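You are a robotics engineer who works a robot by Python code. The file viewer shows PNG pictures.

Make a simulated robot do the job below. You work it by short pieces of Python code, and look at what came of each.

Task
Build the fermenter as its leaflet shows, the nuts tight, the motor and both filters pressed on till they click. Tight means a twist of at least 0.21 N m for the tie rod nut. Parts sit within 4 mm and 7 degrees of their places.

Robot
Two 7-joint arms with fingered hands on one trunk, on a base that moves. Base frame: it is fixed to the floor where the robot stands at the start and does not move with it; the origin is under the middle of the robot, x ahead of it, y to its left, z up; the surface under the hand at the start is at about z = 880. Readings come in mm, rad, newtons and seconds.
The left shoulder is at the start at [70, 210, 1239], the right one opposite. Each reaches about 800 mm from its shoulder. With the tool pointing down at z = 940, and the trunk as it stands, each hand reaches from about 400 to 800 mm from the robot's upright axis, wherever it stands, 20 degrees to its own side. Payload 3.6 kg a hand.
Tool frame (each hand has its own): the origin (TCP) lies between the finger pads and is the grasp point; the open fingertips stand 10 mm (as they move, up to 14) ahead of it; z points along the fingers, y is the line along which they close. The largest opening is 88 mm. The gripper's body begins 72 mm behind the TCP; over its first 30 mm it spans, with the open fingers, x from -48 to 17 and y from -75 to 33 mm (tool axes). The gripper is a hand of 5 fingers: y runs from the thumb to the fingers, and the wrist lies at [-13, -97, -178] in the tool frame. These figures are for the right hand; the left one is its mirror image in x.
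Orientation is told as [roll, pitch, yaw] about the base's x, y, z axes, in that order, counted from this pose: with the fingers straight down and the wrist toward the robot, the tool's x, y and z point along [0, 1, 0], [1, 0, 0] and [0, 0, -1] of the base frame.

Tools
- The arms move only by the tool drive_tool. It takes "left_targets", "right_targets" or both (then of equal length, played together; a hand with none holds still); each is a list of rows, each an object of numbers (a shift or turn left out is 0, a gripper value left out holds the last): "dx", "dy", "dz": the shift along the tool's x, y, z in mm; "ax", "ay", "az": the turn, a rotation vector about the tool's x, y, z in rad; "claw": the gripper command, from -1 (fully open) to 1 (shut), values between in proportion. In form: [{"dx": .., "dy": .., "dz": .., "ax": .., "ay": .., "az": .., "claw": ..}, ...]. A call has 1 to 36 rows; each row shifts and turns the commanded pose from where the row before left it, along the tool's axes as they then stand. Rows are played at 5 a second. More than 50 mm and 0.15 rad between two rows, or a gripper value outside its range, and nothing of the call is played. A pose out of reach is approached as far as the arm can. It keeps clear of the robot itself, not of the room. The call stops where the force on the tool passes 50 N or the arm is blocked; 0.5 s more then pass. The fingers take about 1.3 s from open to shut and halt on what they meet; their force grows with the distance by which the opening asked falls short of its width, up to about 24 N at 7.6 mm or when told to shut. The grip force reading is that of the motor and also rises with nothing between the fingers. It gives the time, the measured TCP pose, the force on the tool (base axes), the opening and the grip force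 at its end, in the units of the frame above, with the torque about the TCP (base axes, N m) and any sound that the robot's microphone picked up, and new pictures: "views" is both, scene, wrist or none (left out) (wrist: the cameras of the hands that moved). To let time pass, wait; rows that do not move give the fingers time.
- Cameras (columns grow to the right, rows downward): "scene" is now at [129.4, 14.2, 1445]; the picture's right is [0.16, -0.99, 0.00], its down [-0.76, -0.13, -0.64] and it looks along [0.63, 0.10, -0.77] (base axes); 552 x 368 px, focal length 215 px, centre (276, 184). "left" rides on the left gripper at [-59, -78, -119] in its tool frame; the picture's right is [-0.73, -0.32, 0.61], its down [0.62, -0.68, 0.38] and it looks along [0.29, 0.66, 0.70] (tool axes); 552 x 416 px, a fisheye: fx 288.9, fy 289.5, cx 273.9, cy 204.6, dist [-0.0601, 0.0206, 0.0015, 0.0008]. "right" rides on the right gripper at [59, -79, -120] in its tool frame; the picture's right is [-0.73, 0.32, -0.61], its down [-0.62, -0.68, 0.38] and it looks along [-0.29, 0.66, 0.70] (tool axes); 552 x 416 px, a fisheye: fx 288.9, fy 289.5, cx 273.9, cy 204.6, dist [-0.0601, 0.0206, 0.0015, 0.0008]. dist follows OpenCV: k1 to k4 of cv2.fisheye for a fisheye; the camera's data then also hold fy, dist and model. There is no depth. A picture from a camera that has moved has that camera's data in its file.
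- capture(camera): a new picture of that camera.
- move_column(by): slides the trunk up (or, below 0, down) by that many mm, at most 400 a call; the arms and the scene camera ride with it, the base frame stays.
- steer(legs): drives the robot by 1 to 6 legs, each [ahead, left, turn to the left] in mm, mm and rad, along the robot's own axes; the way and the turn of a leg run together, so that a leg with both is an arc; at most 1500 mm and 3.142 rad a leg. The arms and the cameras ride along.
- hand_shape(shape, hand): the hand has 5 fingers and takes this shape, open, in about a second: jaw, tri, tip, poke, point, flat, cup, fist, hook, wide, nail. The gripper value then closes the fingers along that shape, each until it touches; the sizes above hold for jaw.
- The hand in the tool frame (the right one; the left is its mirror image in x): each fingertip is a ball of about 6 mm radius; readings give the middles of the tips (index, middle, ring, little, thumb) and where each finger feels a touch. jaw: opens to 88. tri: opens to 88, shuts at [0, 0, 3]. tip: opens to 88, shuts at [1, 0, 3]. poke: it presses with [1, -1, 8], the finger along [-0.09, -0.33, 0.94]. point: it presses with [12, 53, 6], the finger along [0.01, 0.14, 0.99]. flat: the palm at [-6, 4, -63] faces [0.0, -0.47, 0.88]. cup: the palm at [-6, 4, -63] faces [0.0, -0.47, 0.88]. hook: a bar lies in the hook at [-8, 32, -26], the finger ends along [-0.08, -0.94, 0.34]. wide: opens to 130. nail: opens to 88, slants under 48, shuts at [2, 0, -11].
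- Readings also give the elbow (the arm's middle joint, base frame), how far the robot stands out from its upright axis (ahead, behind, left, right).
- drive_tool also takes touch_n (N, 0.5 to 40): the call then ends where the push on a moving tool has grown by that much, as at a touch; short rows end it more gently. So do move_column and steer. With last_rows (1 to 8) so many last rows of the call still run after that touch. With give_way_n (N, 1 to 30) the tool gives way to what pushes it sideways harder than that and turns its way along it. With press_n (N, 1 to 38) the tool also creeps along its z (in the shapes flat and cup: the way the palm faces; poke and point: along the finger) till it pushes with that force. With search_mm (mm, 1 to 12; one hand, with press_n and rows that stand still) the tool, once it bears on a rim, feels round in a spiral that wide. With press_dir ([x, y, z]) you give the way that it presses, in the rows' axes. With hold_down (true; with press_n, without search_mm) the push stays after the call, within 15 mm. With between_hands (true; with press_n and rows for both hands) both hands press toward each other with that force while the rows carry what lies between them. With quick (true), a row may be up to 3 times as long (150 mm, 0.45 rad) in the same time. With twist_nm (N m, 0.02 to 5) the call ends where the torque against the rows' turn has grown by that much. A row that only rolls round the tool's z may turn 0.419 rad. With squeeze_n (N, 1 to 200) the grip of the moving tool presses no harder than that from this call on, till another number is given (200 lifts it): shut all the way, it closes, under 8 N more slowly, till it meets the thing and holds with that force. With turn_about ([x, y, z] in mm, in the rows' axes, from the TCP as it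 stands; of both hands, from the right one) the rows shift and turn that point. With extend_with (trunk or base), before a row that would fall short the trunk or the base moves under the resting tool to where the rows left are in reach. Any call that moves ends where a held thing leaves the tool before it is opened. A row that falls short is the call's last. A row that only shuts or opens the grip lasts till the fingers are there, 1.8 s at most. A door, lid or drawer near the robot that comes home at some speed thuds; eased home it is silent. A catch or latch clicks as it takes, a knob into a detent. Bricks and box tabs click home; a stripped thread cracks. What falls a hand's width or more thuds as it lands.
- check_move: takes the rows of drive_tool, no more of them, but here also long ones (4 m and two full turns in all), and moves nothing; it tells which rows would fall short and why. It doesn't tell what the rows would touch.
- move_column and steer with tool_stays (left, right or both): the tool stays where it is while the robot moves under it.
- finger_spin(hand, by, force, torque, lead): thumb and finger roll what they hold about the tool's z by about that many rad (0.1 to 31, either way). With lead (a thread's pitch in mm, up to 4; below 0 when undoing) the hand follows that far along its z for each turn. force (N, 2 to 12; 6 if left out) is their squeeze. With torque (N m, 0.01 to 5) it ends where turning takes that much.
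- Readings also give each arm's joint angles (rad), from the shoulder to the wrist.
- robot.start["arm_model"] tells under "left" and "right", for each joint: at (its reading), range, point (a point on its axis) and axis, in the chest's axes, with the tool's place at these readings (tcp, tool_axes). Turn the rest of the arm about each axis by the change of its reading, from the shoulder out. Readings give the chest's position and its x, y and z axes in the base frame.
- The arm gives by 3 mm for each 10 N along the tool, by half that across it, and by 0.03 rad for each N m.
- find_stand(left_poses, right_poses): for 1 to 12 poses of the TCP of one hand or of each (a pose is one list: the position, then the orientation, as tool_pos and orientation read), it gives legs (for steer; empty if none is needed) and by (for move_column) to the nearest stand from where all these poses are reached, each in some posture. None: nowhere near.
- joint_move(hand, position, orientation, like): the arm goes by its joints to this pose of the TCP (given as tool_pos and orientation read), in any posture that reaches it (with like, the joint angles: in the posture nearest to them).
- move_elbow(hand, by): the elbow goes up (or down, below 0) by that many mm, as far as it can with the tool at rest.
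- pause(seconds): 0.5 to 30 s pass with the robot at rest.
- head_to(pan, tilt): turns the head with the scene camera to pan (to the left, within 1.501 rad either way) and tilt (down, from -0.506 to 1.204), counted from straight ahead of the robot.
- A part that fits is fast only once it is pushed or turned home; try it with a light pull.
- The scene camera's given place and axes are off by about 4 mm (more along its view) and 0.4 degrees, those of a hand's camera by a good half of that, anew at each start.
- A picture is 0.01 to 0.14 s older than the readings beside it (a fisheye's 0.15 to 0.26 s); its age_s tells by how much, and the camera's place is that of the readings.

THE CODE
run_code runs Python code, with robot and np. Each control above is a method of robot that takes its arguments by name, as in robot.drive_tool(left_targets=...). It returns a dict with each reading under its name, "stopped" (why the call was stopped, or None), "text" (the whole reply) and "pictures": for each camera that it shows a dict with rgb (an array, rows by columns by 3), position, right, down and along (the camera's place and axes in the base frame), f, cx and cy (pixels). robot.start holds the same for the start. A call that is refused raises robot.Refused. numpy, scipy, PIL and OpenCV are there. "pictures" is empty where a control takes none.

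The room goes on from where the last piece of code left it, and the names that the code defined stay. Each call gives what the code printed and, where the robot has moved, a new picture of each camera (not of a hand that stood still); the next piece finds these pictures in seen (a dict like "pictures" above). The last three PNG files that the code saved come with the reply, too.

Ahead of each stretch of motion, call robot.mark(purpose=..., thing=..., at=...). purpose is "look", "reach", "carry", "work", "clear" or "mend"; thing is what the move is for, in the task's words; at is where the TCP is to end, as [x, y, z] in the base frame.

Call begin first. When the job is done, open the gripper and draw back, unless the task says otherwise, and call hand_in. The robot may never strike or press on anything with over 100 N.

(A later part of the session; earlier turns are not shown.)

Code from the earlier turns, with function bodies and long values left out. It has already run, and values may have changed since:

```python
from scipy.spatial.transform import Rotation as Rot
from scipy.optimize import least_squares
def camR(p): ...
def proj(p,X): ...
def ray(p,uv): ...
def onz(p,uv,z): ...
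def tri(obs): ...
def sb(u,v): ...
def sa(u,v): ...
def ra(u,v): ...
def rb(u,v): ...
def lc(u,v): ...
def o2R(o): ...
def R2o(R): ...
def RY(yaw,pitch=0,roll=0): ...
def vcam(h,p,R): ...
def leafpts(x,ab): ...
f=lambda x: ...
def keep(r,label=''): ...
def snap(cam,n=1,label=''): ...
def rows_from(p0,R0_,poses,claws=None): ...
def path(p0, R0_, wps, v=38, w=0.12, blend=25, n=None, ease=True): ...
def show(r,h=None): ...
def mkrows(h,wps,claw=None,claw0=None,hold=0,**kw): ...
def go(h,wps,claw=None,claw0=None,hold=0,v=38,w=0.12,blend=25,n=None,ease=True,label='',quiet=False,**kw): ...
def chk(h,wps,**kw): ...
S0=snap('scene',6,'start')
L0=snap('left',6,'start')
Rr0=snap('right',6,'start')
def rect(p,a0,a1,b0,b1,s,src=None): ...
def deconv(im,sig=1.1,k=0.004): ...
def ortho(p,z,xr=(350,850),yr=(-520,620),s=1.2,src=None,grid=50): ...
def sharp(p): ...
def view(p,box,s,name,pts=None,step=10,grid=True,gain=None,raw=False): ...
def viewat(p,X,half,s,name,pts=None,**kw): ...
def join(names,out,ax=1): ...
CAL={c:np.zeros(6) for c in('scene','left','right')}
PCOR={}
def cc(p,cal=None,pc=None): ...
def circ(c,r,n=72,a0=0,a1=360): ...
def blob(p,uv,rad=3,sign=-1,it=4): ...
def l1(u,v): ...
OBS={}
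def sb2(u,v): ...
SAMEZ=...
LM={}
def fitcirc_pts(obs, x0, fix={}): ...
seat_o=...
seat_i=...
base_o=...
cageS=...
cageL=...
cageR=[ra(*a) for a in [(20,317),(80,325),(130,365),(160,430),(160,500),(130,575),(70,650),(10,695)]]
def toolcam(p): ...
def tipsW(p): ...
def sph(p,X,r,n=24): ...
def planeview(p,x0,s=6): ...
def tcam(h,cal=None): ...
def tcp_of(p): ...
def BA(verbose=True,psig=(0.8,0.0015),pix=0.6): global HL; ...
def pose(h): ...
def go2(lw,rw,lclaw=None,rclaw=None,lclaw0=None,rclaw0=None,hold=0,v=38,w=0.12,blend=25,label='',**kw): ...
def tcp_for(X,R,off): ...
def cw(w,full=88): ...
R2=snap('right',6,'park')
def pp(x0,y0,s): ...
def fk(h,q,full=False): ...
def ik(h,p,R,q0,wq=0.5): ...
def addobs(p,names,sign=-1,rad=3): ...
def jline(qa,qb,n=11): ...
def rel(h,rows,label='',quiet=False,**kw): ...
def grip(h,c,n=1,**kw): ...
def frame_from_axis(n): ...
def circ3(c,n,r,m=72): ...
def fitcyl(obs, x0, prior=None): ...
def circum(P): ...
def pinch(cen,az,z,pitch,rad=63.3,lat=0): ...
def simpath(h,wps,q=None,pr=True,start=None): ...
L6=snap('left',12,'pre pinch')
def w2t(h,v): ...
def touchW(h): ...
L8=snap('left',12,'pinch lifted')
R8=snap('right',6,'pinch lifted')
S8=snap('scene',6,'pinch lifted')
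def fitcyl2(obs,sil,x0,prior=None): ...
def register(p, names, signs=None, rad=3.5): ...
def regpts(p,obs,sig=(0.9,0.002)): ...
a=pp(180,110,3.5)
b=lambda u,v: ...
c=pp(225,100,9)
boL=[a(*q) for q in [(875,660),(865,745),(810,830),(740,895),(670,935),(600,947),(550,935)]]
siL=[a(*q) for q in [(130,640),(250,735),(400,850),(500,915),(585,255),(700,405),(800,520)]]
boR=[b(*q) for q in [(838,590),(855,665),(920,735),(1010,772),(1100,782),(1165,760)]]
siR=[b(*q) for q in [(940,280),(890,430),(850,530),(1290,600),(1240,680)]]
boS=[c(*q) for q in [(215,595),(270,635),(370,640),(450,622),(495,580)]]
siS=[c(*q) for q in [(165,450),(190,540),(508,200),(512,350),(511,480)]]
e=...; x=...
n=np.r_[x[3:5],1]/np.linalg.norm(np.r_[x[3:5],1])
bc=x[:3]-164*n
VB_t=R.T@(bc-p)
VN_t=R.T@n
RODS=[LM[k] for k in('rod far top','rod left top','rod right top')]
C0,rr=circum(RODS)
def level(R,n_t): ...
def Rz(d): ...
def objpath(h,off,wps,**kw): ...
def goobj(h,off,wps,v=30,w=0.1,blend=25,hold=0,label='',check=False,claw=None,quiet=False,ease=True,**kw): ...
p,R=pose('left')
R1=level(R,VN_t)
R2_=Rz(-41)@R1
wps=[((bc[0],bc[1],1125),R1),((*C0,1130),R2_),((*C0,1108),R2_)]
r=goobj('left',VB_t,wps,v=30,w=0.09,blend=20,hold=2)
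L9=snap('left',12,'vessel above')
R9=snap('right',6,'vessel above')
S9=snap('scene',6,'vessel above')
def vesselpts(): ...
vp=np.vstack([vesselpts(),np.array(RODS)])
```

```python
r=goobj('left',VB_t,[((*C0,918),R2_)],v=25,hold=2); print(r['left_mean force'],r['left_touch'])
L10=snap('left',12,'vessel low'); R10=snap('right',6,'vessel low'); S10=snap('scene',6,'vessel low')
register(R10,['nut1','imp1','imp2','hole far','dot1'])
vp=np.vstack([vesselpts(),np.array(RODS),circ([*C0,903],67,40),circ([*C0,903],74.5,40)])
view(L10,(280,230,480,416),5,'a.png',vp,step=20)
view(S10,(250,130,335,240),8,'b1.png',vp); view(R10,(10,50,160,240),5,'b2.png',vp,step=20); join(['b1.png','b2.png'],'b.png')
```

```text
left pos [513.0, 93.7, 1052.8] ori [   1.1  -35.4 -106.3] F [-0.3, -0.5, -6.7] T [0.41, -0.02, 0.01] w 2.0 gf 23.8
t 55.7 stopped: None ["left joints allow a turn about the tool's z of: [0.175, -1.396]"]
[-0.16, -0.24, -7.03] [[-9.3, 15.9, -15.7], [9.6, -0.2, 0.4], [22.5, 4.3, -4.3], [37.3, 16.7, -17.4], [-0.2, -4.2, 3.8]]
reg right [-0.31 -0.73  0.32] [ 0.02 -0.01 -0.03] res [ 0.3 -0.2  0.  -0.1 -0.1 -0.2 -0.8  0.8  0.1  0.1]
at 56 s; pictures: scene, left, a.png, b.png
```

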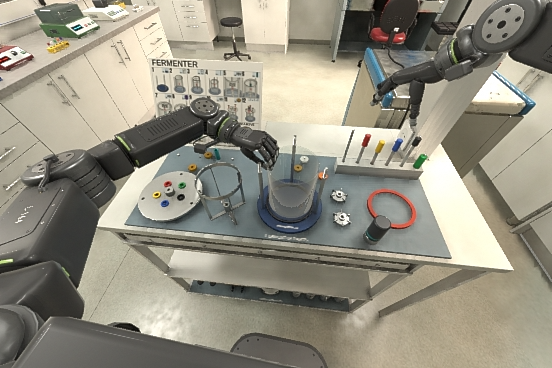

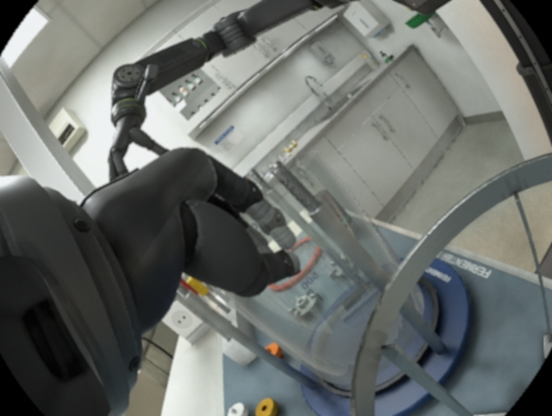

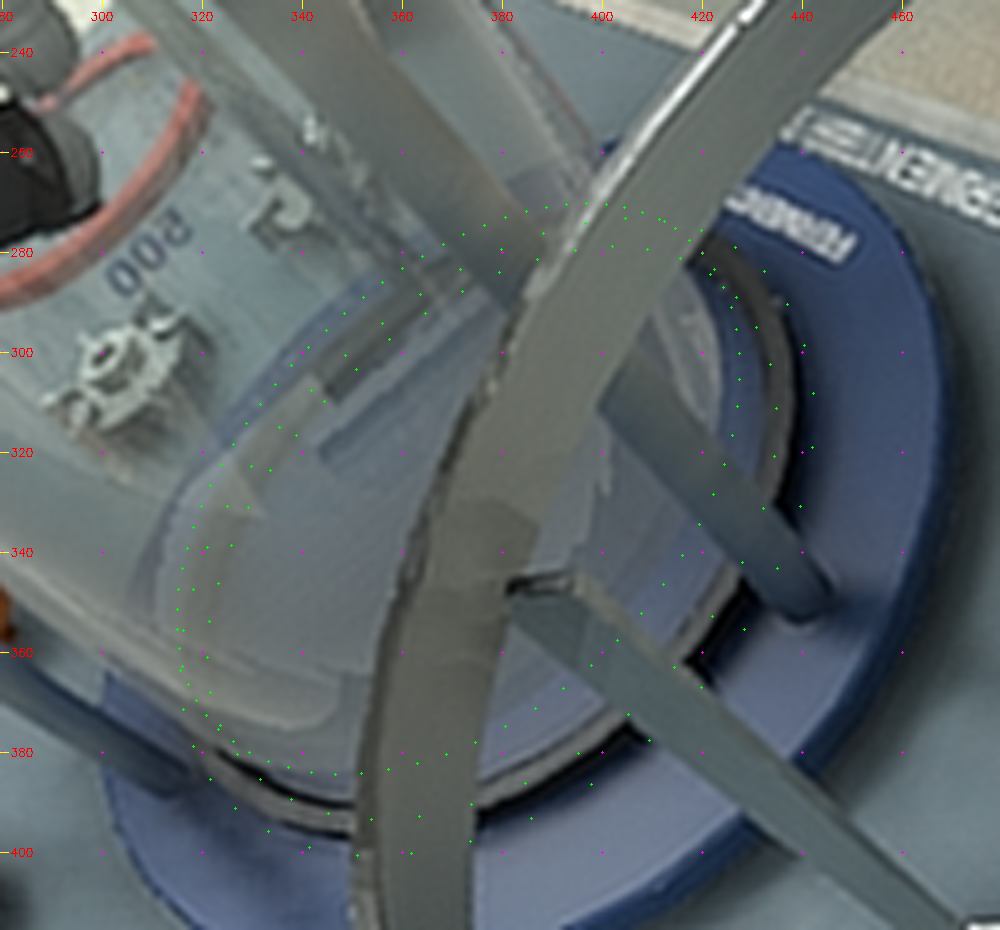

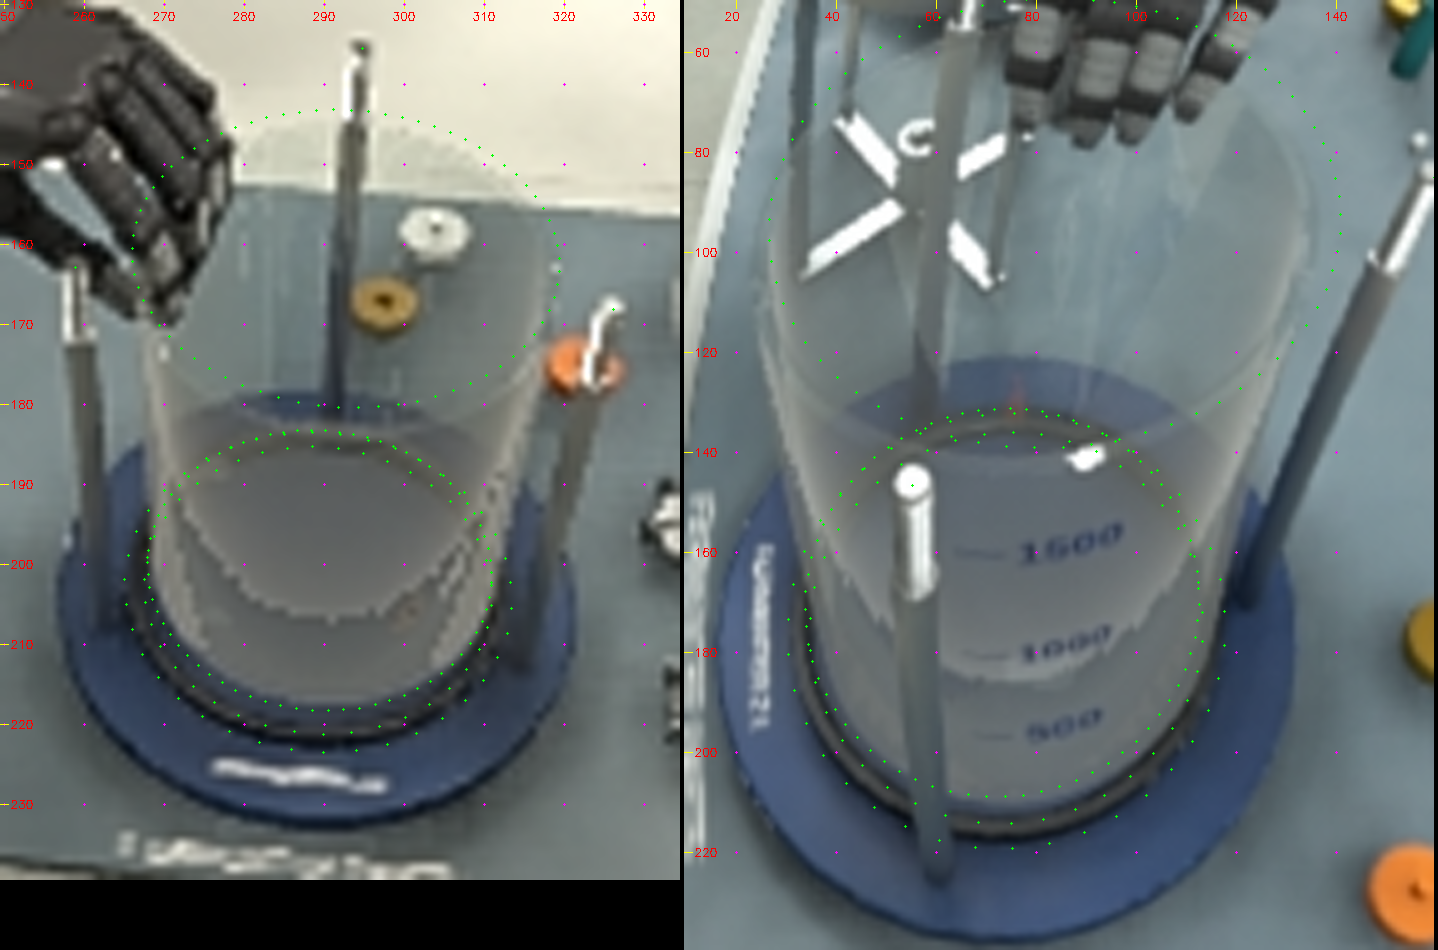

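```python
a=pp(280,230,5); b=lambda u,v: pp(10,50,5)(u-684,v); c=pp(250,130,8)
regpts(S10,[(LM['nut1'],blob(S10,c(384,300),2.5)),(LM['white'],c(436,228)),(LM['rod far top'],c(361,47)),(LM['rod left top'],c(74,262)),(LM['rod right top'],c(613,303)),(LM['imp1'],blob(S10,proj(cc(S10),LM['imp1'])[0],2.5)),(LM['imp2'],blob(S10,proj(cc(S10),LM['imp2'])[0],2.5)),(LM['nut3'],blob(S10,proj(cc(S10),LM['nut3'])[0],2.5))])
toR=[b(*q) for q in [(757,330),(800,400),(880,446),(1000,461),(1150,432),(1250,362),(1305,270),(1300,195),(1255,115)]]
boR=[b(*q) for q in [(818,690),(870,760),(990,802),(1070,792),(1140,750),(1190,680)]]
siR=[b(*q) for q in [(775,420),(800,560),(1275,385),(1235,520)]]
toS=[c(*q) for q in [(250,135),(330,120),(420,128),(500,170),(548,230),(552,290),(480,400),(400,428),(300,424),(200,385)]]
boS=[c(*q) for q in [(170,630),(230,685),(320,705),(410,688),(470,640)]]
boL=[a(*q) for q in [(722,340),(716,430),(660,560),(560,680),(490,730),(330,772),(260,752)]]
for H in (156,160,164):
    x,e=fitcyl2([(R10,toR,0,65),(R10,boR,H,65),(S10,toS,0,65),(S10,boS,H,65)],[(R10,siR,65)],[513,32,1080,0,0,0]); n=np.r_[x[3:5],1]/np.linalg.norm(np.r_[x[3:5],1]); print(H,x,np.degrees(x[3:5]),x[:3]-H*n,np.sqrt((e**2).mean()))
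seatR=[b(*q) for q in [(793,620),(812,720),(870,800),(1000,840),(1090,820),(1170,760),(1213,670)]]
seatS=[c(*q) for q in [(124,560),(145,650),(220,720),(320,744),(420,722),(490,660)]]
baseR=[b(*q) for q in [(718,650),(740,780),(850,900),(1000,938),(1130,900),(1240,800),(1293,660),(1270,520),(1000,357),(900,377)]]
print(fitcirc_pts([(R10,seatR),(S10,seatS),(Rr0,seat_o)],[514,33,903,74]),fitcirc_pts([(Rr0,seat_i)],[514,33,903,67],{2:903}))
print(fitcirc_pts([(R10,baseR),(Rr0,base_o)],[514,33,895,100]))
```

```text
reg scene [ 0.1   0.39 -0.  ] [-0.01 -0.   -0.01] res [-0.3 -0.1 -0.2 -0.6  0.1 -0.   0.1  0.4 -0.   0.5 -0.  -0.3  0.2  0.1 -0.  -0. ]
156 [ 506.98   30.03 1078.06   -0.04    0.02   -0.92] [-2.47  1.05] [513.7   27.16 922.23] 0.953864128726732
160 [ 506.94   30.01 1078.56   -0.05    0.01   -0.97] [-2.62  0.46] [514.26  28.73 918.73] 0.9436480823862781
164 [ 506.87   29.9  1079.11   -0.05   -0.     -1.03] [-2.75 -0.08] [514.73  30.14 915.3 ] 0.9879111641059065
(array([514.12,  32.84, 906.51,  73.46]), np.float64(0.6338828503705055)) (array([513.96,  33.07, 903.  ,  66.5 ]), np.float64(0.5894740208711259))
(array([512.56,  32.01, 902.48,  99.06]), np.float64(0.561727230937448))
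at 56 s; pictures: none, as the robot has not moved
```

```python
C0=np.array([513.8,32.7])
p,R=pose('left'); n=np.array([-.046,.005,1.]); n/=np.linalg.norm(n); bc=np.array([514.4,29.2,918.])
VB_t=R.T@(bc-p); VN_t=R.T@n; R3=level(R,VN_t)
r=goobj('left',VB_t,[((*C0,912),R3),((*C0,888),R3)],v=4,w=0.02,blend=2,touch_n=6,ease=False)
p,R=pose('left'); print('bottom',p+R@VB_t,R@VN_t)
```

```text
left pos [516.6, 95.2, 1038.9] ori [  -2.1  -36.  -105. ] F [-1.3, 0.0, -5.9] T [0.4, 0.0, -0.05] w 2.6 gf 23.6
t 57.7 stopped: stopped in row 8 (left hand): the force on the tool changed by as much as was asked; the commanded pose now lies on the row's line, as far along as the tool got ["left joints allow a turn about the tool's z of: [0.175, -1.396]", "stopped in row 8 (left hand): the force on the tool changed by as much as was asked; the commanded pose now lies on the row's line, as far along as the tool got"]
bottom [511.1   30.81 904.15] [0. 0. 1.]
at 58 s; pictures: scene, left
```

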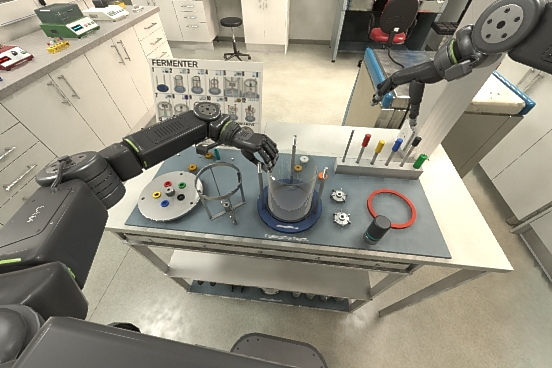

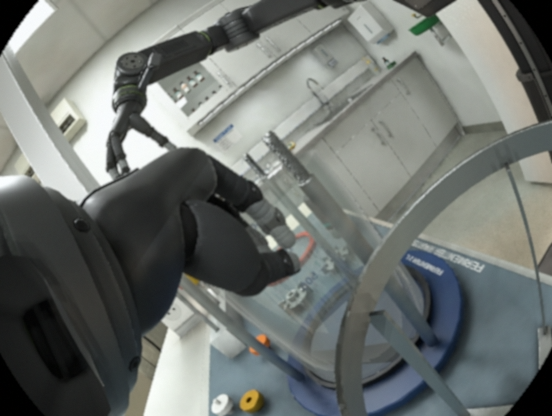

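```python
L11=snap('left',12,'vessel touch'); R11=snap('right',8,'vessel touch'); S11=snap('scene',8,'vessel touch')
register(R11,['nut1','imp1','imp2','hole far','dot1']); register(S11,['nut1','imp1','imp2','nut3','nut2'],rad=2.5)
view(L11,(280,230,480,416),5,'a.png',step=20,grid=False)
view(S11,(250,130,335,240),8,'b1.png',gain=.8); view(R11,(10,50,160,240),5,'b2.png',step=20,gain=.8); join(['b1.png','b2.png'],'b.png')
```

```text
reg right [ 0.02 -0.39 -0.15] [ 0.06 -0.02  0.01] res [ 0.2 -0.   0.   0.  -0.  -0.1 -3.8 -3.6  0.2  0.5]
reg scene [0.06 0.13 0.11] [-0.04  0.02 -0.02] res [-0.2 -0.1 -0.1 -0.3  0.1  0.1 -0.1 -0.1  0.9  1. ]
at 58 s; pictures: a.png, b.png
```

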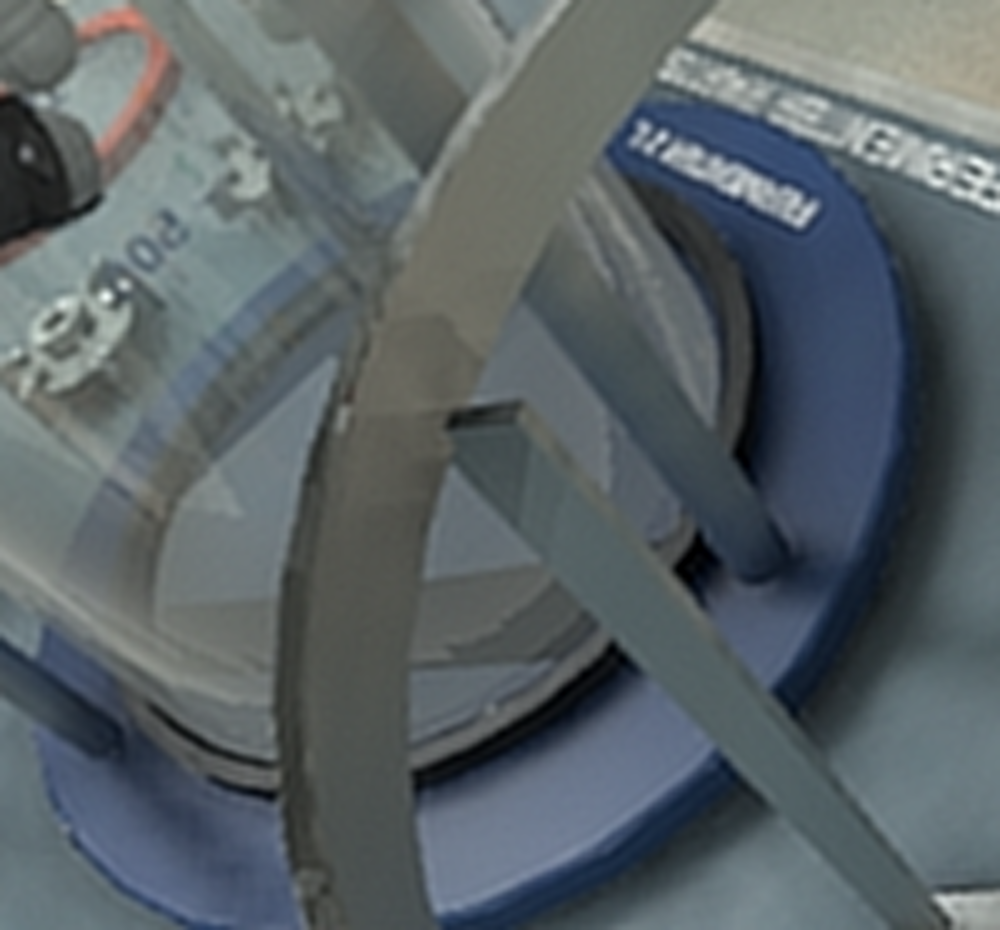

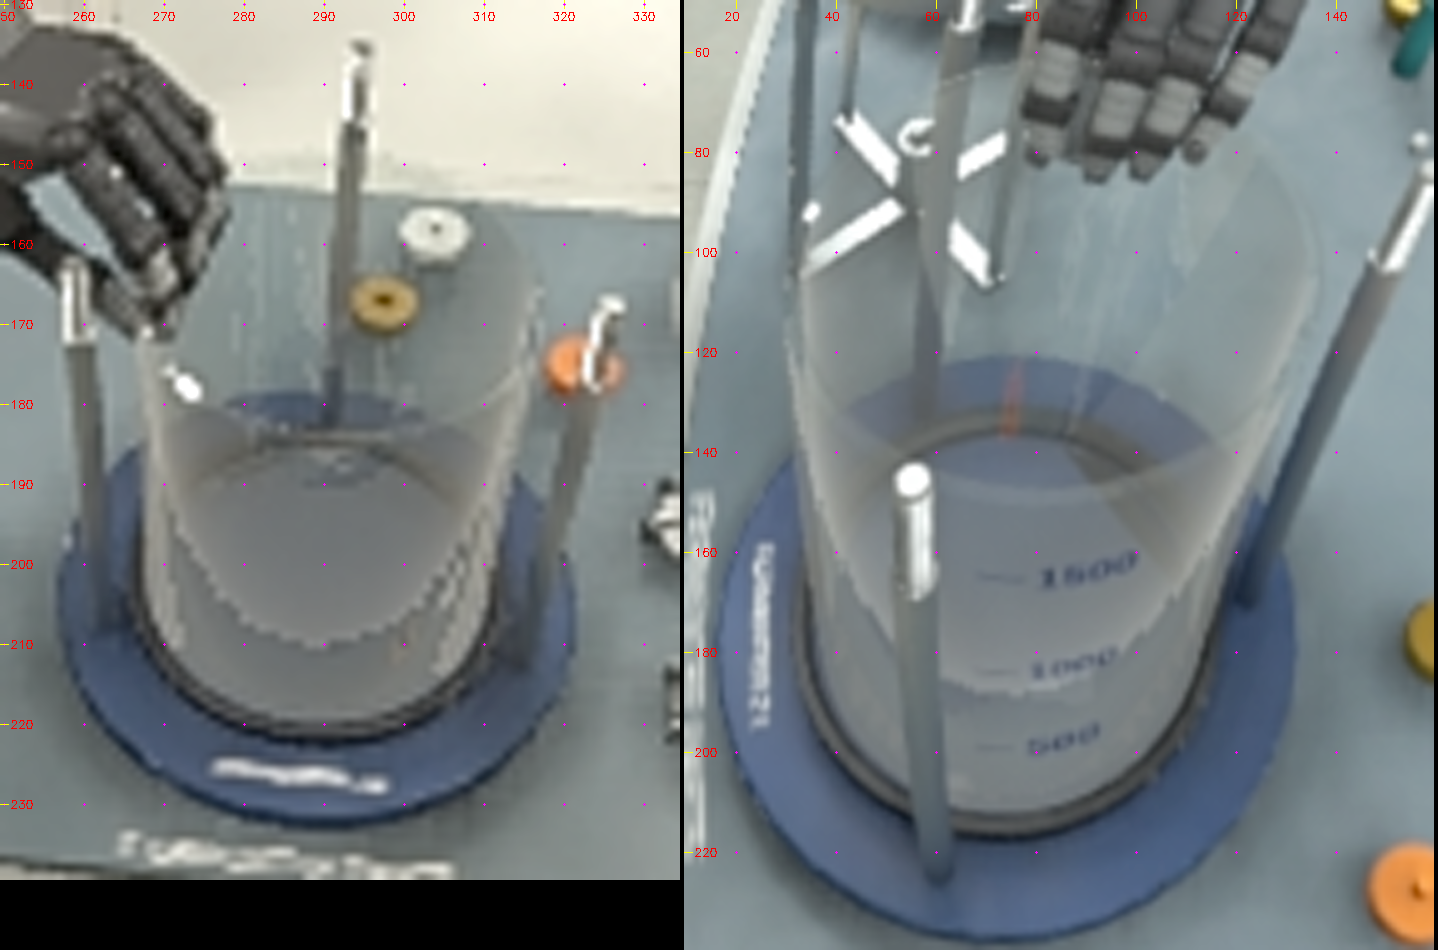

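```python
BA(verbose=False)
a=pp(300,120,4); b=pp(0,0,3)
tipsL=[a(*q) for q in [(452,328),(553,476),(397,594),(303,451)]]; tipsR=[b(*q) for q in [(218,319),(100,312),(124,220),(240,229)]]; tipsS=[sb2(*q) for q in [(1007,612),(943,786),(729,751)]]
for p_,ts in((L0,tipsL),(R2,tipsR),(S0,tipsS)):
    Q=np.array([onz(cc(p_),t,890) for t in ts]); d=Q[:,:2]-LM['cage hub'][:2]; print(Q.mean(0),np.degrees(np.arctan2(d[:,1],d[:,0]))%90,np.linalg.norm(d,axis=1))
print('cage',fitcirc_pts([(S0,cageS),(L0,cageL),(Rr0,cageR)],[463,217,1040,55]),LM['cage hub'])
CC=np.array([461.5,215.])
for az0,az1,pit in ((176,183,-10),(86,183,-10),(76,83,-10),(76,83,-20)):
    print(az0,az1,pit)
    simpath('left',[(pose('left')[0]+[0,0,70],pose('left')[1]),pinch(CC,az0,1090,pit,57),pinch(CC,az0,1033,pit,57),pinch(CC,az0,1260,pit,57),pinch(C0,az1,1260,pit,57),pinch(C0,az1,1075,pit,57)])
view(L11,(330,110,552,416),3,'a.png',step=20,grid=False,gain=.8)
view(L6,(470,140,552,416),3,'b.png',step=20,grid=False,gain=.8); join(['a.png','b.png'],'c.png')
```

```text
[460.24 215.77 890.  ] [41.33 41.77 44.13 46.72] [58.57 57.89 58.04 56.59]
[463.16 216.63 890.  ] [44.41 42.77 43.12 40.55] [57.52 54.89 58.78 60.27]
[446.59 200.35 890.  ] [39.76 44.89 45.19] [58.56 59.2  57.84]
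cage (array([ 461.4 ,  214.58, 1037.71,   58.48]), np.float64(0.4982941144554798)) [461.76 215.7  919.23]
176 183 -10
[ 517.   95. 1109.] [ 1.31  0.72 -1.29  1.28  2.61 -1.36 -1.42] 0.0 0.0 elbow [ 317.  389. 1187.] cam [ 499.  240. 1161.]
[ 404.  219. 1093.] [ 0.93  1.28 -0.8   2.51  0.95 -1.41  1.06] 17.9 0.081 elbow [ 172.  497. 1195.] cam [ 302.  167. 1197.]
[ 404.  219. 1036.] [ 0.36  1.12 -0.44  2.51  0.67 -1.41  0.94] 17.4 0.065 elbow [ 148.  480. 1118.] cam [ 302.  167. 1140.]
[ 404.  219. 1263.] [ 2.49  1.25 -1.79  2.39  1.52 -1.41  1.09] 0.0 0.0 elbow [ 153.  491. 1337.] cam [ 302.  167. 1367.]
[ 456.   30. 1263.] [ 2.39  0.47 -1.79  2.06  1.47 -1.41  1.64] 0.0 0.0 elbow [ 273.  322. 1448.] cam [ 362.  -34. 1367.]
[ 456.   30. 1078.] [ 2.07  0.37 -2.06  2.25  0.96 -1.37  2.07] 0.0 0.0 elbow [ 340.  295. 1372.] cam [ 362.  -34. 1182.]
86 183 -10
[ 517.   95. 1109.] [ 1.31  0.72 -1.29  1.28  2.61 -1.36 -1.42] 0.0 0.0 elbow [ 317.  389. 1187.] cam [ 499.  240. 1161.]
[ 466.  272. 1093.] [ 1.42  1.21 -1.35  1.62  2.3  -1.38 -1.28] 0.0 0.0 elbow [ 209.  485. 1229.] cam [ 413.  374. 1197.]
[ 466.  272. 1036.] [ 1.32  1.2  -1.39  1.61  2.28 -1.29 -1.38] 0.0 0.0 elbow [ 208.  484. 1214.] cam [ 413.  374. 1140.]
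[ 466.  272. 1263.] [ 2.58  0.97 -2.48  1.49  2.86 -1.41 -1.39] 4.2 0.037 elbow [ 192.  452. 1391.] cam [ 413.  374. 1367.]
[ 456.   30. 1263.] [ 2.97  0.14 -2.4   2.06  1.89 -0.75  1.56] 0.0 0.0 elbow [ 148.  231. 1541.] cam [ 362.  -34. 1367.]
[ 456.   30. 1078.] [ 2.56 -0.06 -2.5   2.25  1.05 -0.79  2.48] 0.0 0.0 elbow [ 260.  172. 1486.] cam [ 362.  -34. 1182.]
76 83 -10
[ 517.   95. 1109.] [ 1.31  0.72 -1.29  1.28  2.61 -1.36 -1.42] 0.0 0.0 elbow [ 317.  389. 1187.] cam [ 499.  240. 1161.]
[ 475.  271. 1093.] [ 1.83  1.09 -1.91  1.48  2.52 -1.41 -1.56] 0.0 0.0 elbow [ 237.  468. 1276.] cam [ 442.  380. 1197.]
[ 475.  271. 1036.] [ 1.72  1.07 -1.94  1.47  2.51 -1.33 -1.66] 0.0 0.0 elbow [ 243.  466. 1258.] cam [ 442.  380. 1140.]
[ 475.  271. 1263.] [ 2.55  0.94 -2.47  1.49  2.86 -1.41 -1.51] 15.3 0.135 elbow [ 201.  445. 1394.] cam [ 442.  380. 1367.]
[ 521.   90. 1263.] [ 2.23  0.59 -2.08  1.32  2.86 -1.25 -1.2 ] 0.0 0.0 elbow [ 295.  358. 1396.] cam [ 474.  194. 1367.]
[ 521.   90. 1078.] [ 1.94  0.65 -2.16  1.51  2.77 -0.92 -1.41] 0.0 0.0 elbow [ 320.  376. 1321.] cam [ 474.  194. 1182.]
76 83 -20
[ 517.   95. 1109.] [ 1.31  0.72 -1.29  1.28  2.61 -1.36 -1.42] 0.0 0.0 elbow [ 317.  389. 1187.] cam [ 499.  240. 1161.]
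[ 476.  271. 1093.] [ 1.99  1.02 -2.26  1.39  2.86 -1.41 -1.8 ] 0.1 0.001 elbow [ 244.  459. 1299.] cam [ 446.  397. 1178.]
[ 476.  271. 1036.] [ 1.85  1.   -2.26  1.36  2.86 -1.35 -1.91] 0.0 0.0 elbow [ 255.  456. 1276.] cam [ 446.  397. 1121.]
[ 476.  271. 1263.] [ 2.38  1.07 -2.24  1.49  2.86 -1.41 -1.45] 18.7 0.164 elbow [ 202.  467. 1352.] cam [ 446.  397. 1348.]
[ 521.   90. 1263.] [ 2.09  0.69 -1.91  1.35  2.86 -1.22 -1.22] 0.0 0.0 elbow [ 299.  382. 1360.] cam [ 476.  211. 1348.]
[ 521.   90. 1078.] [ 1.77  0.74 -1.98  1.48  2.79 -0.96 -1.49] 0.0 0.0 elbow [ 315.  396. 1280.] cam [ 476.  211. 1163.]
at 58 s; pictures: c.png
```

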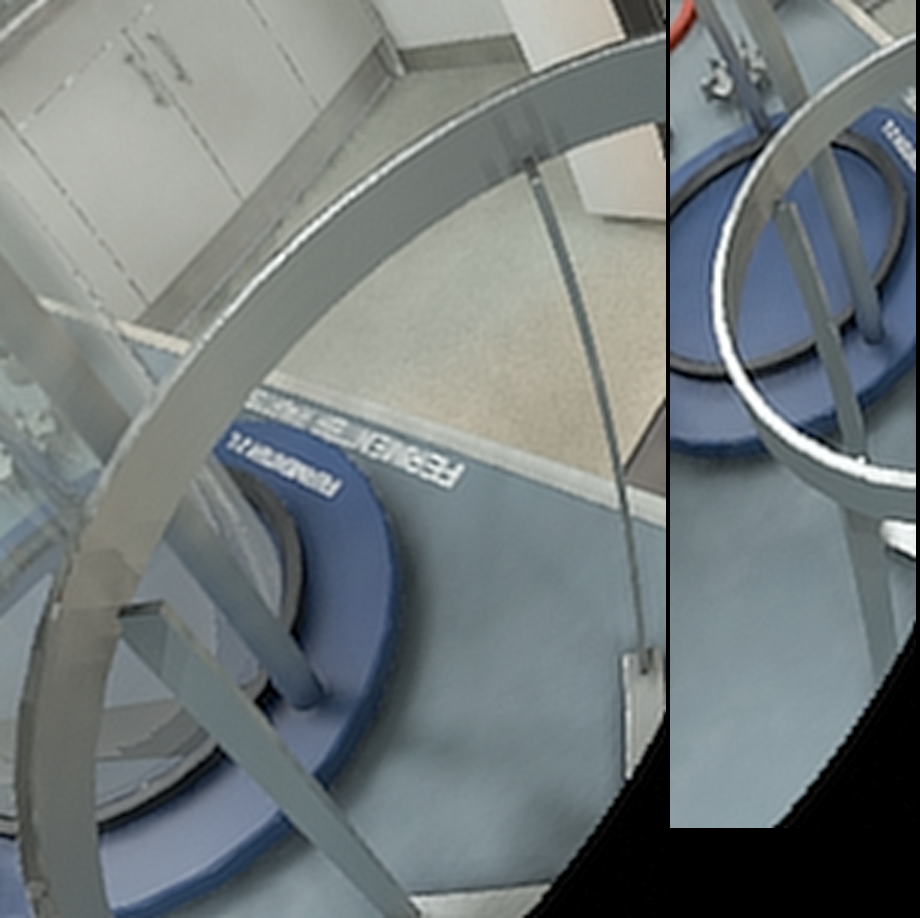

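```python
a=pp(330,110,3)
topi=[a(*q) for q in [(640,45),(540,78),(430,140),(320,222),(230,320),(150,430),(95,530),(55,620),(35,720),(33,830)]]
boti_=[a(*q) for q in [(640,125),(560,150),(480,188),(400,243),(320,315),(250,395),(180,495),(135,575),(105,680),(96,790)]]
regpts(L11,[(LM['white'],blob(L11,proj(cc(L11),LM['white'])[0],3)),(LM['nut1'],blob(L11,proj(cc(L11),LM['nut1'])[0],3.5))])
xt,e=fitcirc_pts([(L11,topi)],[461,215,1038,56.5],{3:56.5}); print(xt,e)
print(fitcirc_pts([(L11,boti_)],[461,215,1028,56.5],{0:xt[0],1:xt[1],3:56.5}))
def pinchF(cen,az,z,pitch,rad=57.5,lat=0):
    R=RY(az,pitch); p=np.array([cen[0]+rad*np.cos(np.radians(az)),cen[1]+rad*np.sin(np.radians(az)),z]); return p-R@np.array([lat,0,3]),R
for az0,az1,pit in ((22,-63,8),):
    wps=[(pose('left')[0]+[0,0,70],pose('left')[1]),pinchF(CC,az0,1090,pit),pinchF(CC,az0,1033,pit),pinchF(CC,az0,1265,pit),pinchF(C0,az1,1265,pit),pinchF(C0,az1,1075,pit)]
    simpath('left',wps)
    p,R=pose('left'); r=robot.check_move(left_targets=rows_from(p,R,wps)); print(r['text'][:500])
```

```text
reg left [-0.48  0.37 -0.59] [-0.06 -0.04  0.04] res [-1.1 -0.1  0.3  0.5]
[ 462.85  219.49 1041.57   56.5 ] 1.4709847213974792
(array([ 462.85,  219.49, 1031.62,   56.5 ]), np.float64(2.0939150855891646))
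[ 517.   95. 1109.] [ 1.31  0.72 -1.29  1.28  2.61 -1.36 -1.42] 0.0 0.0 elbow [ 317.  389. 1187.] cam [ 499.  240. 1161.]
[ 515.  237. 1093.] [ 1.89  0.98 -1.83  1.99  1.23 -1.41  1.43] 0.0 0.0 elbow [ 260.  448. 1298.] cam [ 481.  159. 1222.]
[ 515.  237. 1036.] [ 1.79  0.98 -1.89  2.    1.11 -1.32  1.5 ] 0.0 0.0 elbow [ 265.  447. 1276.] cam [ 481.  159. 1165.]
[ 515.  237. 1268.] [ 2.54  0.78 -2.18  1.75  1.75 -1.41  1.18] 0.0 0.0 elbow [ 220.  407. 1427.] cam [ 481.  159. 1397.]
[ 540.  -19. 1268.] [ 2.1   0.29 -1.7   1.25  2.11 -1.25 -0.14] 0.0 0.0 elbow [ 336.  269. 1392.] cam [ 460.    9. 1397.]
[ 540.  -19. 1078.] [ 1.86  0.36 -1.89  1.52  1.86 -0.87 -0.02] 0.0 0.0 elbow [ 361.  291. 1317.] cam [ 460.    9. 1207.]
every row is in reach
left fingertips at the last pose, as now bent (base frame): [[539.0, -27.0, 1073.0], [549.0, -16.0, 1073.0], [565.0, -13.0, 1077.0], [582.0, -18.0, 1084.0], [537.0, -13.0, 1075.0]]
at 58 s; pictures: scene
```

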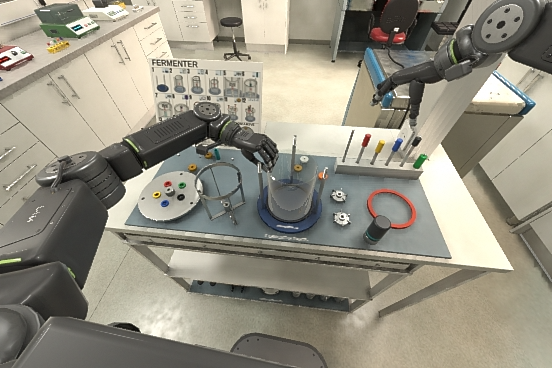

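```python
p,R=pose('left'); d=w2t('left',[0.5,0,-2.5])
r=rel('left',[dict(dx=d[0],dy=d[1],dz=d[2]),dict(dx=0.)])
robot.mark(purpose='clear',thing='glass vessel',at=(p+[0,0,70]).round().tolist())
r=rel('left',[dict(claw=cw(46,130))]); print(r.get('left_touch'))
p,R=pose('left')
pg,Rg=pinchF(CC,22,1034,8,lat=2)
robot.mark(purpose='reach',thing='baffle cage',at=pg.round().tolist())
r=go('left',[(p+[0,0,85],R),(np.array([520,200,1125]),RY(-40,-12)),(pg+[0,0,60],Rg),(pg+[0,0,34],Rg)],claw=cw(40,130),v=30,w=0.13,blend=15)
L12=snap('left',12,'over cage'); R12=snap('right',8,'over cage'); S12=snap('scene',8,'over cage')
vp=np.vstack([circ([*CC,1038],58.5),circ([*CC,1028],58.5),circ([*C0,1062],64.5)])
view(L12,(180,110,552,416),3,'a.png',vp,step=20)
view(S12,(185,130,335,240),5.5,'b1.png',vp); view(R12,(10,0,160,240),4,'b2.png',vp,step=20); join(['b1.png','b2.png'],'b.png')
```

```text
left pos [516.6, 95.6, 1038.5] ori [  -1.8  -36.  -105.1] F [-0.5, 0.2, 1.1] T [0.44, -0.05, -0.05] w 1.9 gf 23.9
t 58.3 stopped: None ["left joints allow a turn about the tool's z of: [0.175, -1.396]"]
left pos [516.6, 98.2, 1038.0] ori [  -2.1  -36.  -104.9] F [-0.7, -0.3, 0.4] T [-0.02, 0.03, 0.0] w 44.8 gf 0.1
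t 62.1 stopped: None ["left joints allow a turn about the tool's z of: [0.175, -1.396]"]
None
left pos [517.4, 231.8, 1066.5] ori [ 0.3  7.8 22.2] F [0.7, 0.7, -0.4] T [-0.01, 0.01, -0.03] w 40.4 gf 0.0
t 67.6 stopped: None ["left joints allow a turn about the tool's z of: [2.094, -1.047]"]
at 68 s; pictures: scene, left, a.png, b.png
```

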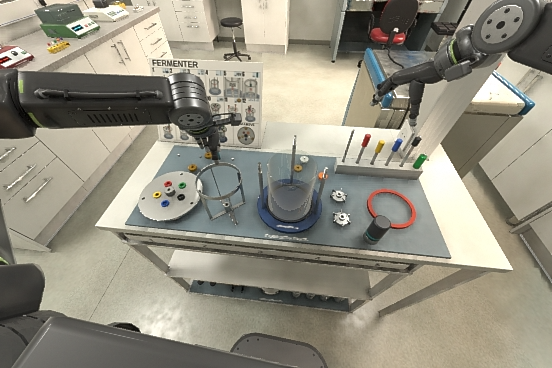

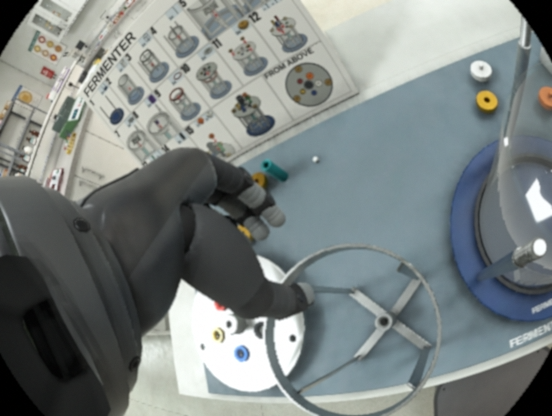

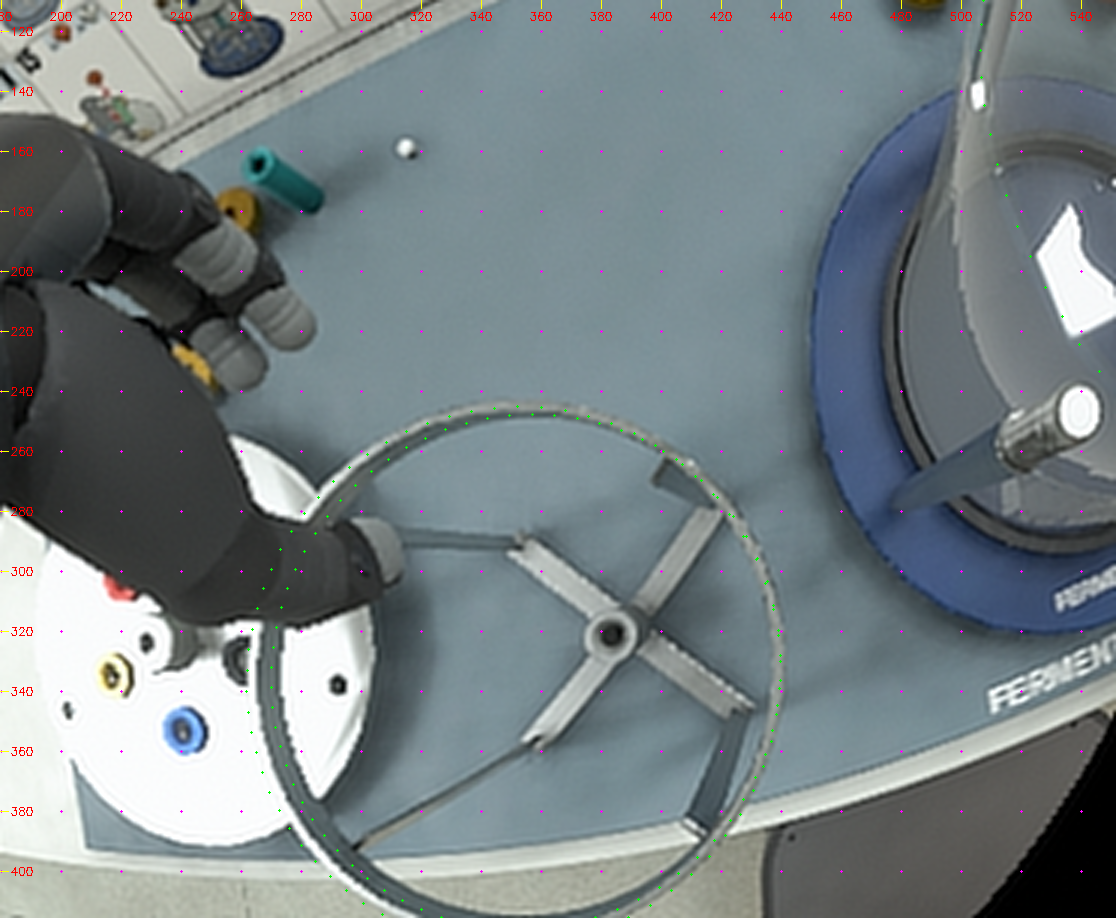

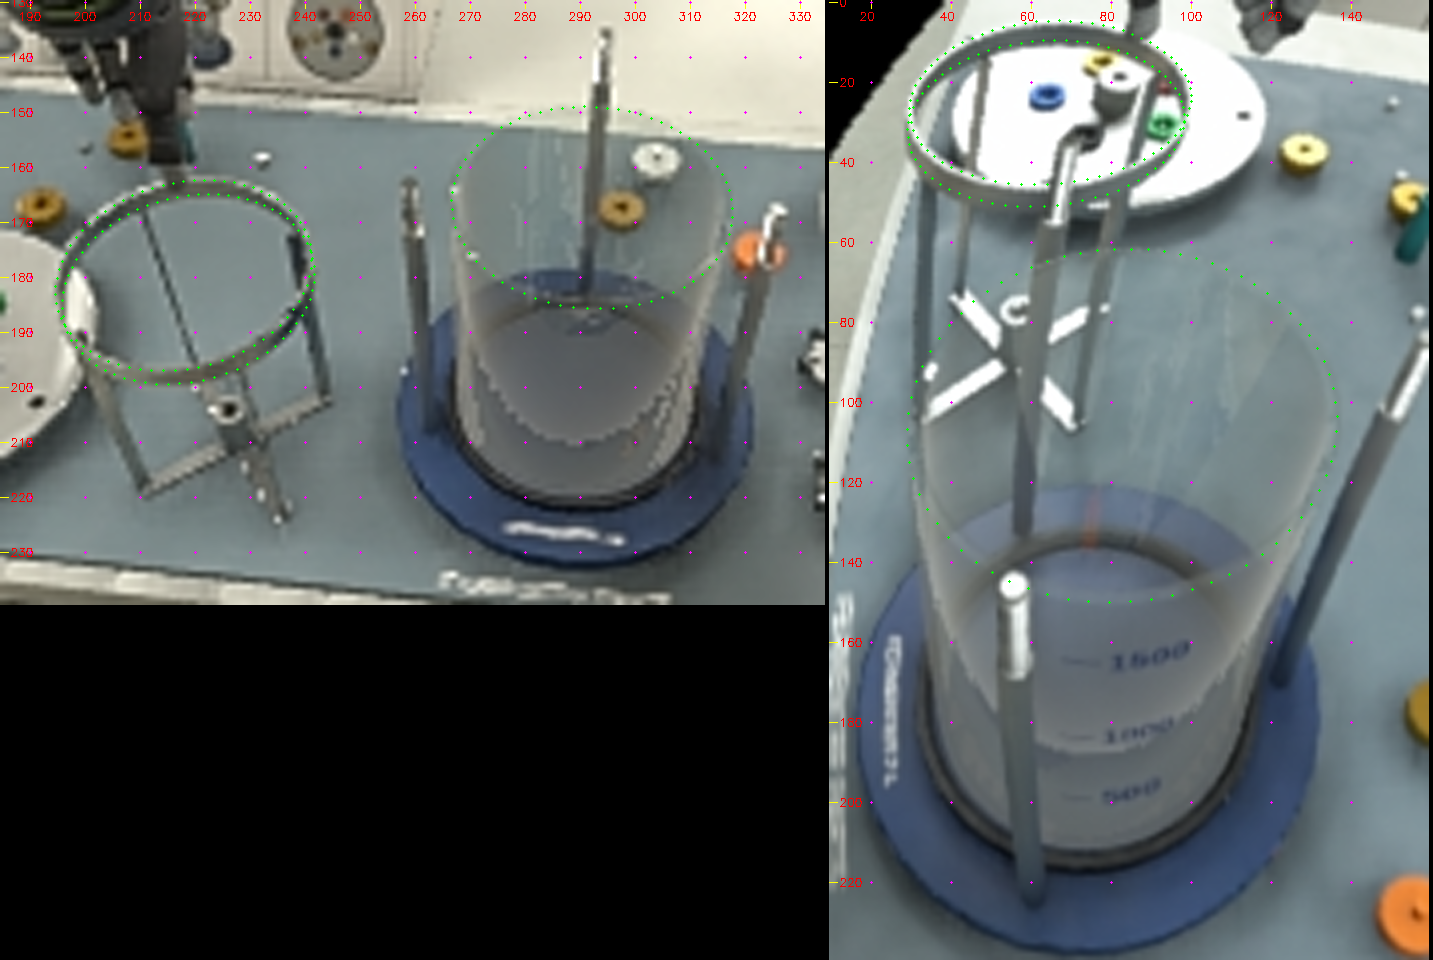

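```python
a=pp(180,110,3)
addobs(L12,['teal','cage hub','nut1','hole right','plate hub'],-1,4); addobs(L12,['dot3'],1,3.5)
OBS['rod left top'].append((L12,a(1080,411))); OBS['rod left sh'].append((L12,a(1020,440)))
OBS['hole left']=[(L12,blob(L12,a(68,710),3)),(S0,blob(S0,sb2(186,578),2.5))]; SAMEZ[4].append('hole left')
BA(verbose=False); print(PCOR[L12['id']],CAL,LM['cage hub'],LM['hole left'])
ro=[a(*q) for q in [(330,484),(400,432),(470,408),(540,402),(620,421),(700,469),(760,555),(783,660),(765,770),(710,855),(257,660),(270,770),(325,860)]]
cg,e=fitcirc_pts([(L12,ro),(S0,cageS),(Rr0,cageR)],[461,215,1038,58.5]); print(cg,e, fitcirc_pts([(L12,ro)],[461,215,1038,58.5],{3:59}))
Q=np.array([onz(cc(L12),a(*q),890) for q in [(513,541),(714,508),(750,713),(533,745)]]); d=Q[:,:2]-Q.mean(0)[:2]; print(Q.mean(0),np.degrees(np.arctan2(d[:,1],d[:,0]))%90)
```

```text
teal [1.1 0.7]; cage hub [ 3.2 -1.9]; nut1 [0.4 0.2]; hole right [ 2.1 -1.3]; plate hub [ 2.3 -1.2]; 
dot3 [1.5 0.1]; 
[-1.2   0.18 -1.01 -0.   -0.    0.  ] {'scene': array([ 3.11, -0.32, -3.56, -0.01, -0.  , -0.  ]), 'left': array([-1.44,  0.95, -8.86,  0.  ,  0.01, -0.  ]), 'right': array([ 0.33, -1.05, -0.74,  0.  ,  0.  , -0.  ])} [462.02 215.   918.63] [448.31 483.4  907.74]
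[ 461.67  215.08 1037.25   58.86] 0.5001033698667156 (array([ 461.67,  215.25, 1036.87,   59.  ]), np.float64(0.48938960296731754))
[461.08 215.88 890.  ] [42.43 42.98 45.44 42.77]
at 68 s; pictures: none, as the robot has not moved
```

```python
CC=np.array([461.7,215.2])
pg,Rg=pinchF(CC,22,1033,8,rad=58,lat=2)
r=go('left',[(pg,Rg)],v=14,claw=cw(30,130),quiet=True)
r=rel('left',[dict(claw=1.0),dict(dx=0.)]); print(r['left_touch'],touchW('left'),r['left_fingertips'])
robot.mark(purpose='carry',thing='baffle cage',at=[540,-19,1075])
p,R=pose('left')
r=go('left',[(p+[0,0,30],R)],v=10,hold=3); print(r['left_mean force'],r['left_touch'],r['left_fingertips'])
L13=snap('left',12,'cage lifted'); R13=snap('right',6,'cage lifted'); S13=snap('scene',8,'cage lifted')
view(L13,(200,160,500,416),4,'a.png',step=20)
view(S13,(180,130,270,240),7,'b1.png'); view(R13,(10,0,130,120),6,'b2.png',step=20); join(['b1.png','b2.png'],'b.png')
```

```text
left pos [516.0, 235.1, 1038.4] ori [-0.1  8.  22.1] F [0.4, 0.9, 0.0] T [-0.02, -0.1, -0.03] w 0.0 gf 24.0
t 70.6 stopped: None ["left joints allow a turn about the tool's z of: [2.269, -1.047]"]
[[-6.1, 0.9, 3.6], [8.8, 0.1, 2.5], [22.0, -3.7, 1.1], None, [-0.9, -1.4, 0.9]] [[518.7, 229.6, 1034.7], [512.5, 243.2, 1035.9], [504.2, 254.0, 1037.8], None, [514.9, 233.7, 1037.7]] [[-6.1, 3.6, 4.1], [9.1, 3.7, 1.8], [22.8, -0.7, -0.8], [35.9, 1.4, -10.0], [-1.0, -5.4, 1.3]]
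left pos [516.2, 237.0, 1069.0] ori [-0.2  7.7 22.2] F [0.8, -0.6, -2.7] T [0.04, -0.12, -0.01] w 0.0 gf 24.0
t 72.4 stopped: None ["left joints allow a turn about the tool's z of: [2.094, -1.047]"]
[-0.05, -0.17, -2.67] [[-5.4, 1.1, 4.9], [8.9, -0.2, 4.0], [20.3, -5.9, 0.9], None, [-1.7, -1.7, -0.3]] [[-6.1, 3.6, 4.1], [9.8, 3.3, 2.0], [23.3, -1.8, 0.1], [35.8, 0.5, -10.2], [-1.0, -5.4, 1.3]]
at 72 s; pictures: scene, left, a.png, b.png
```

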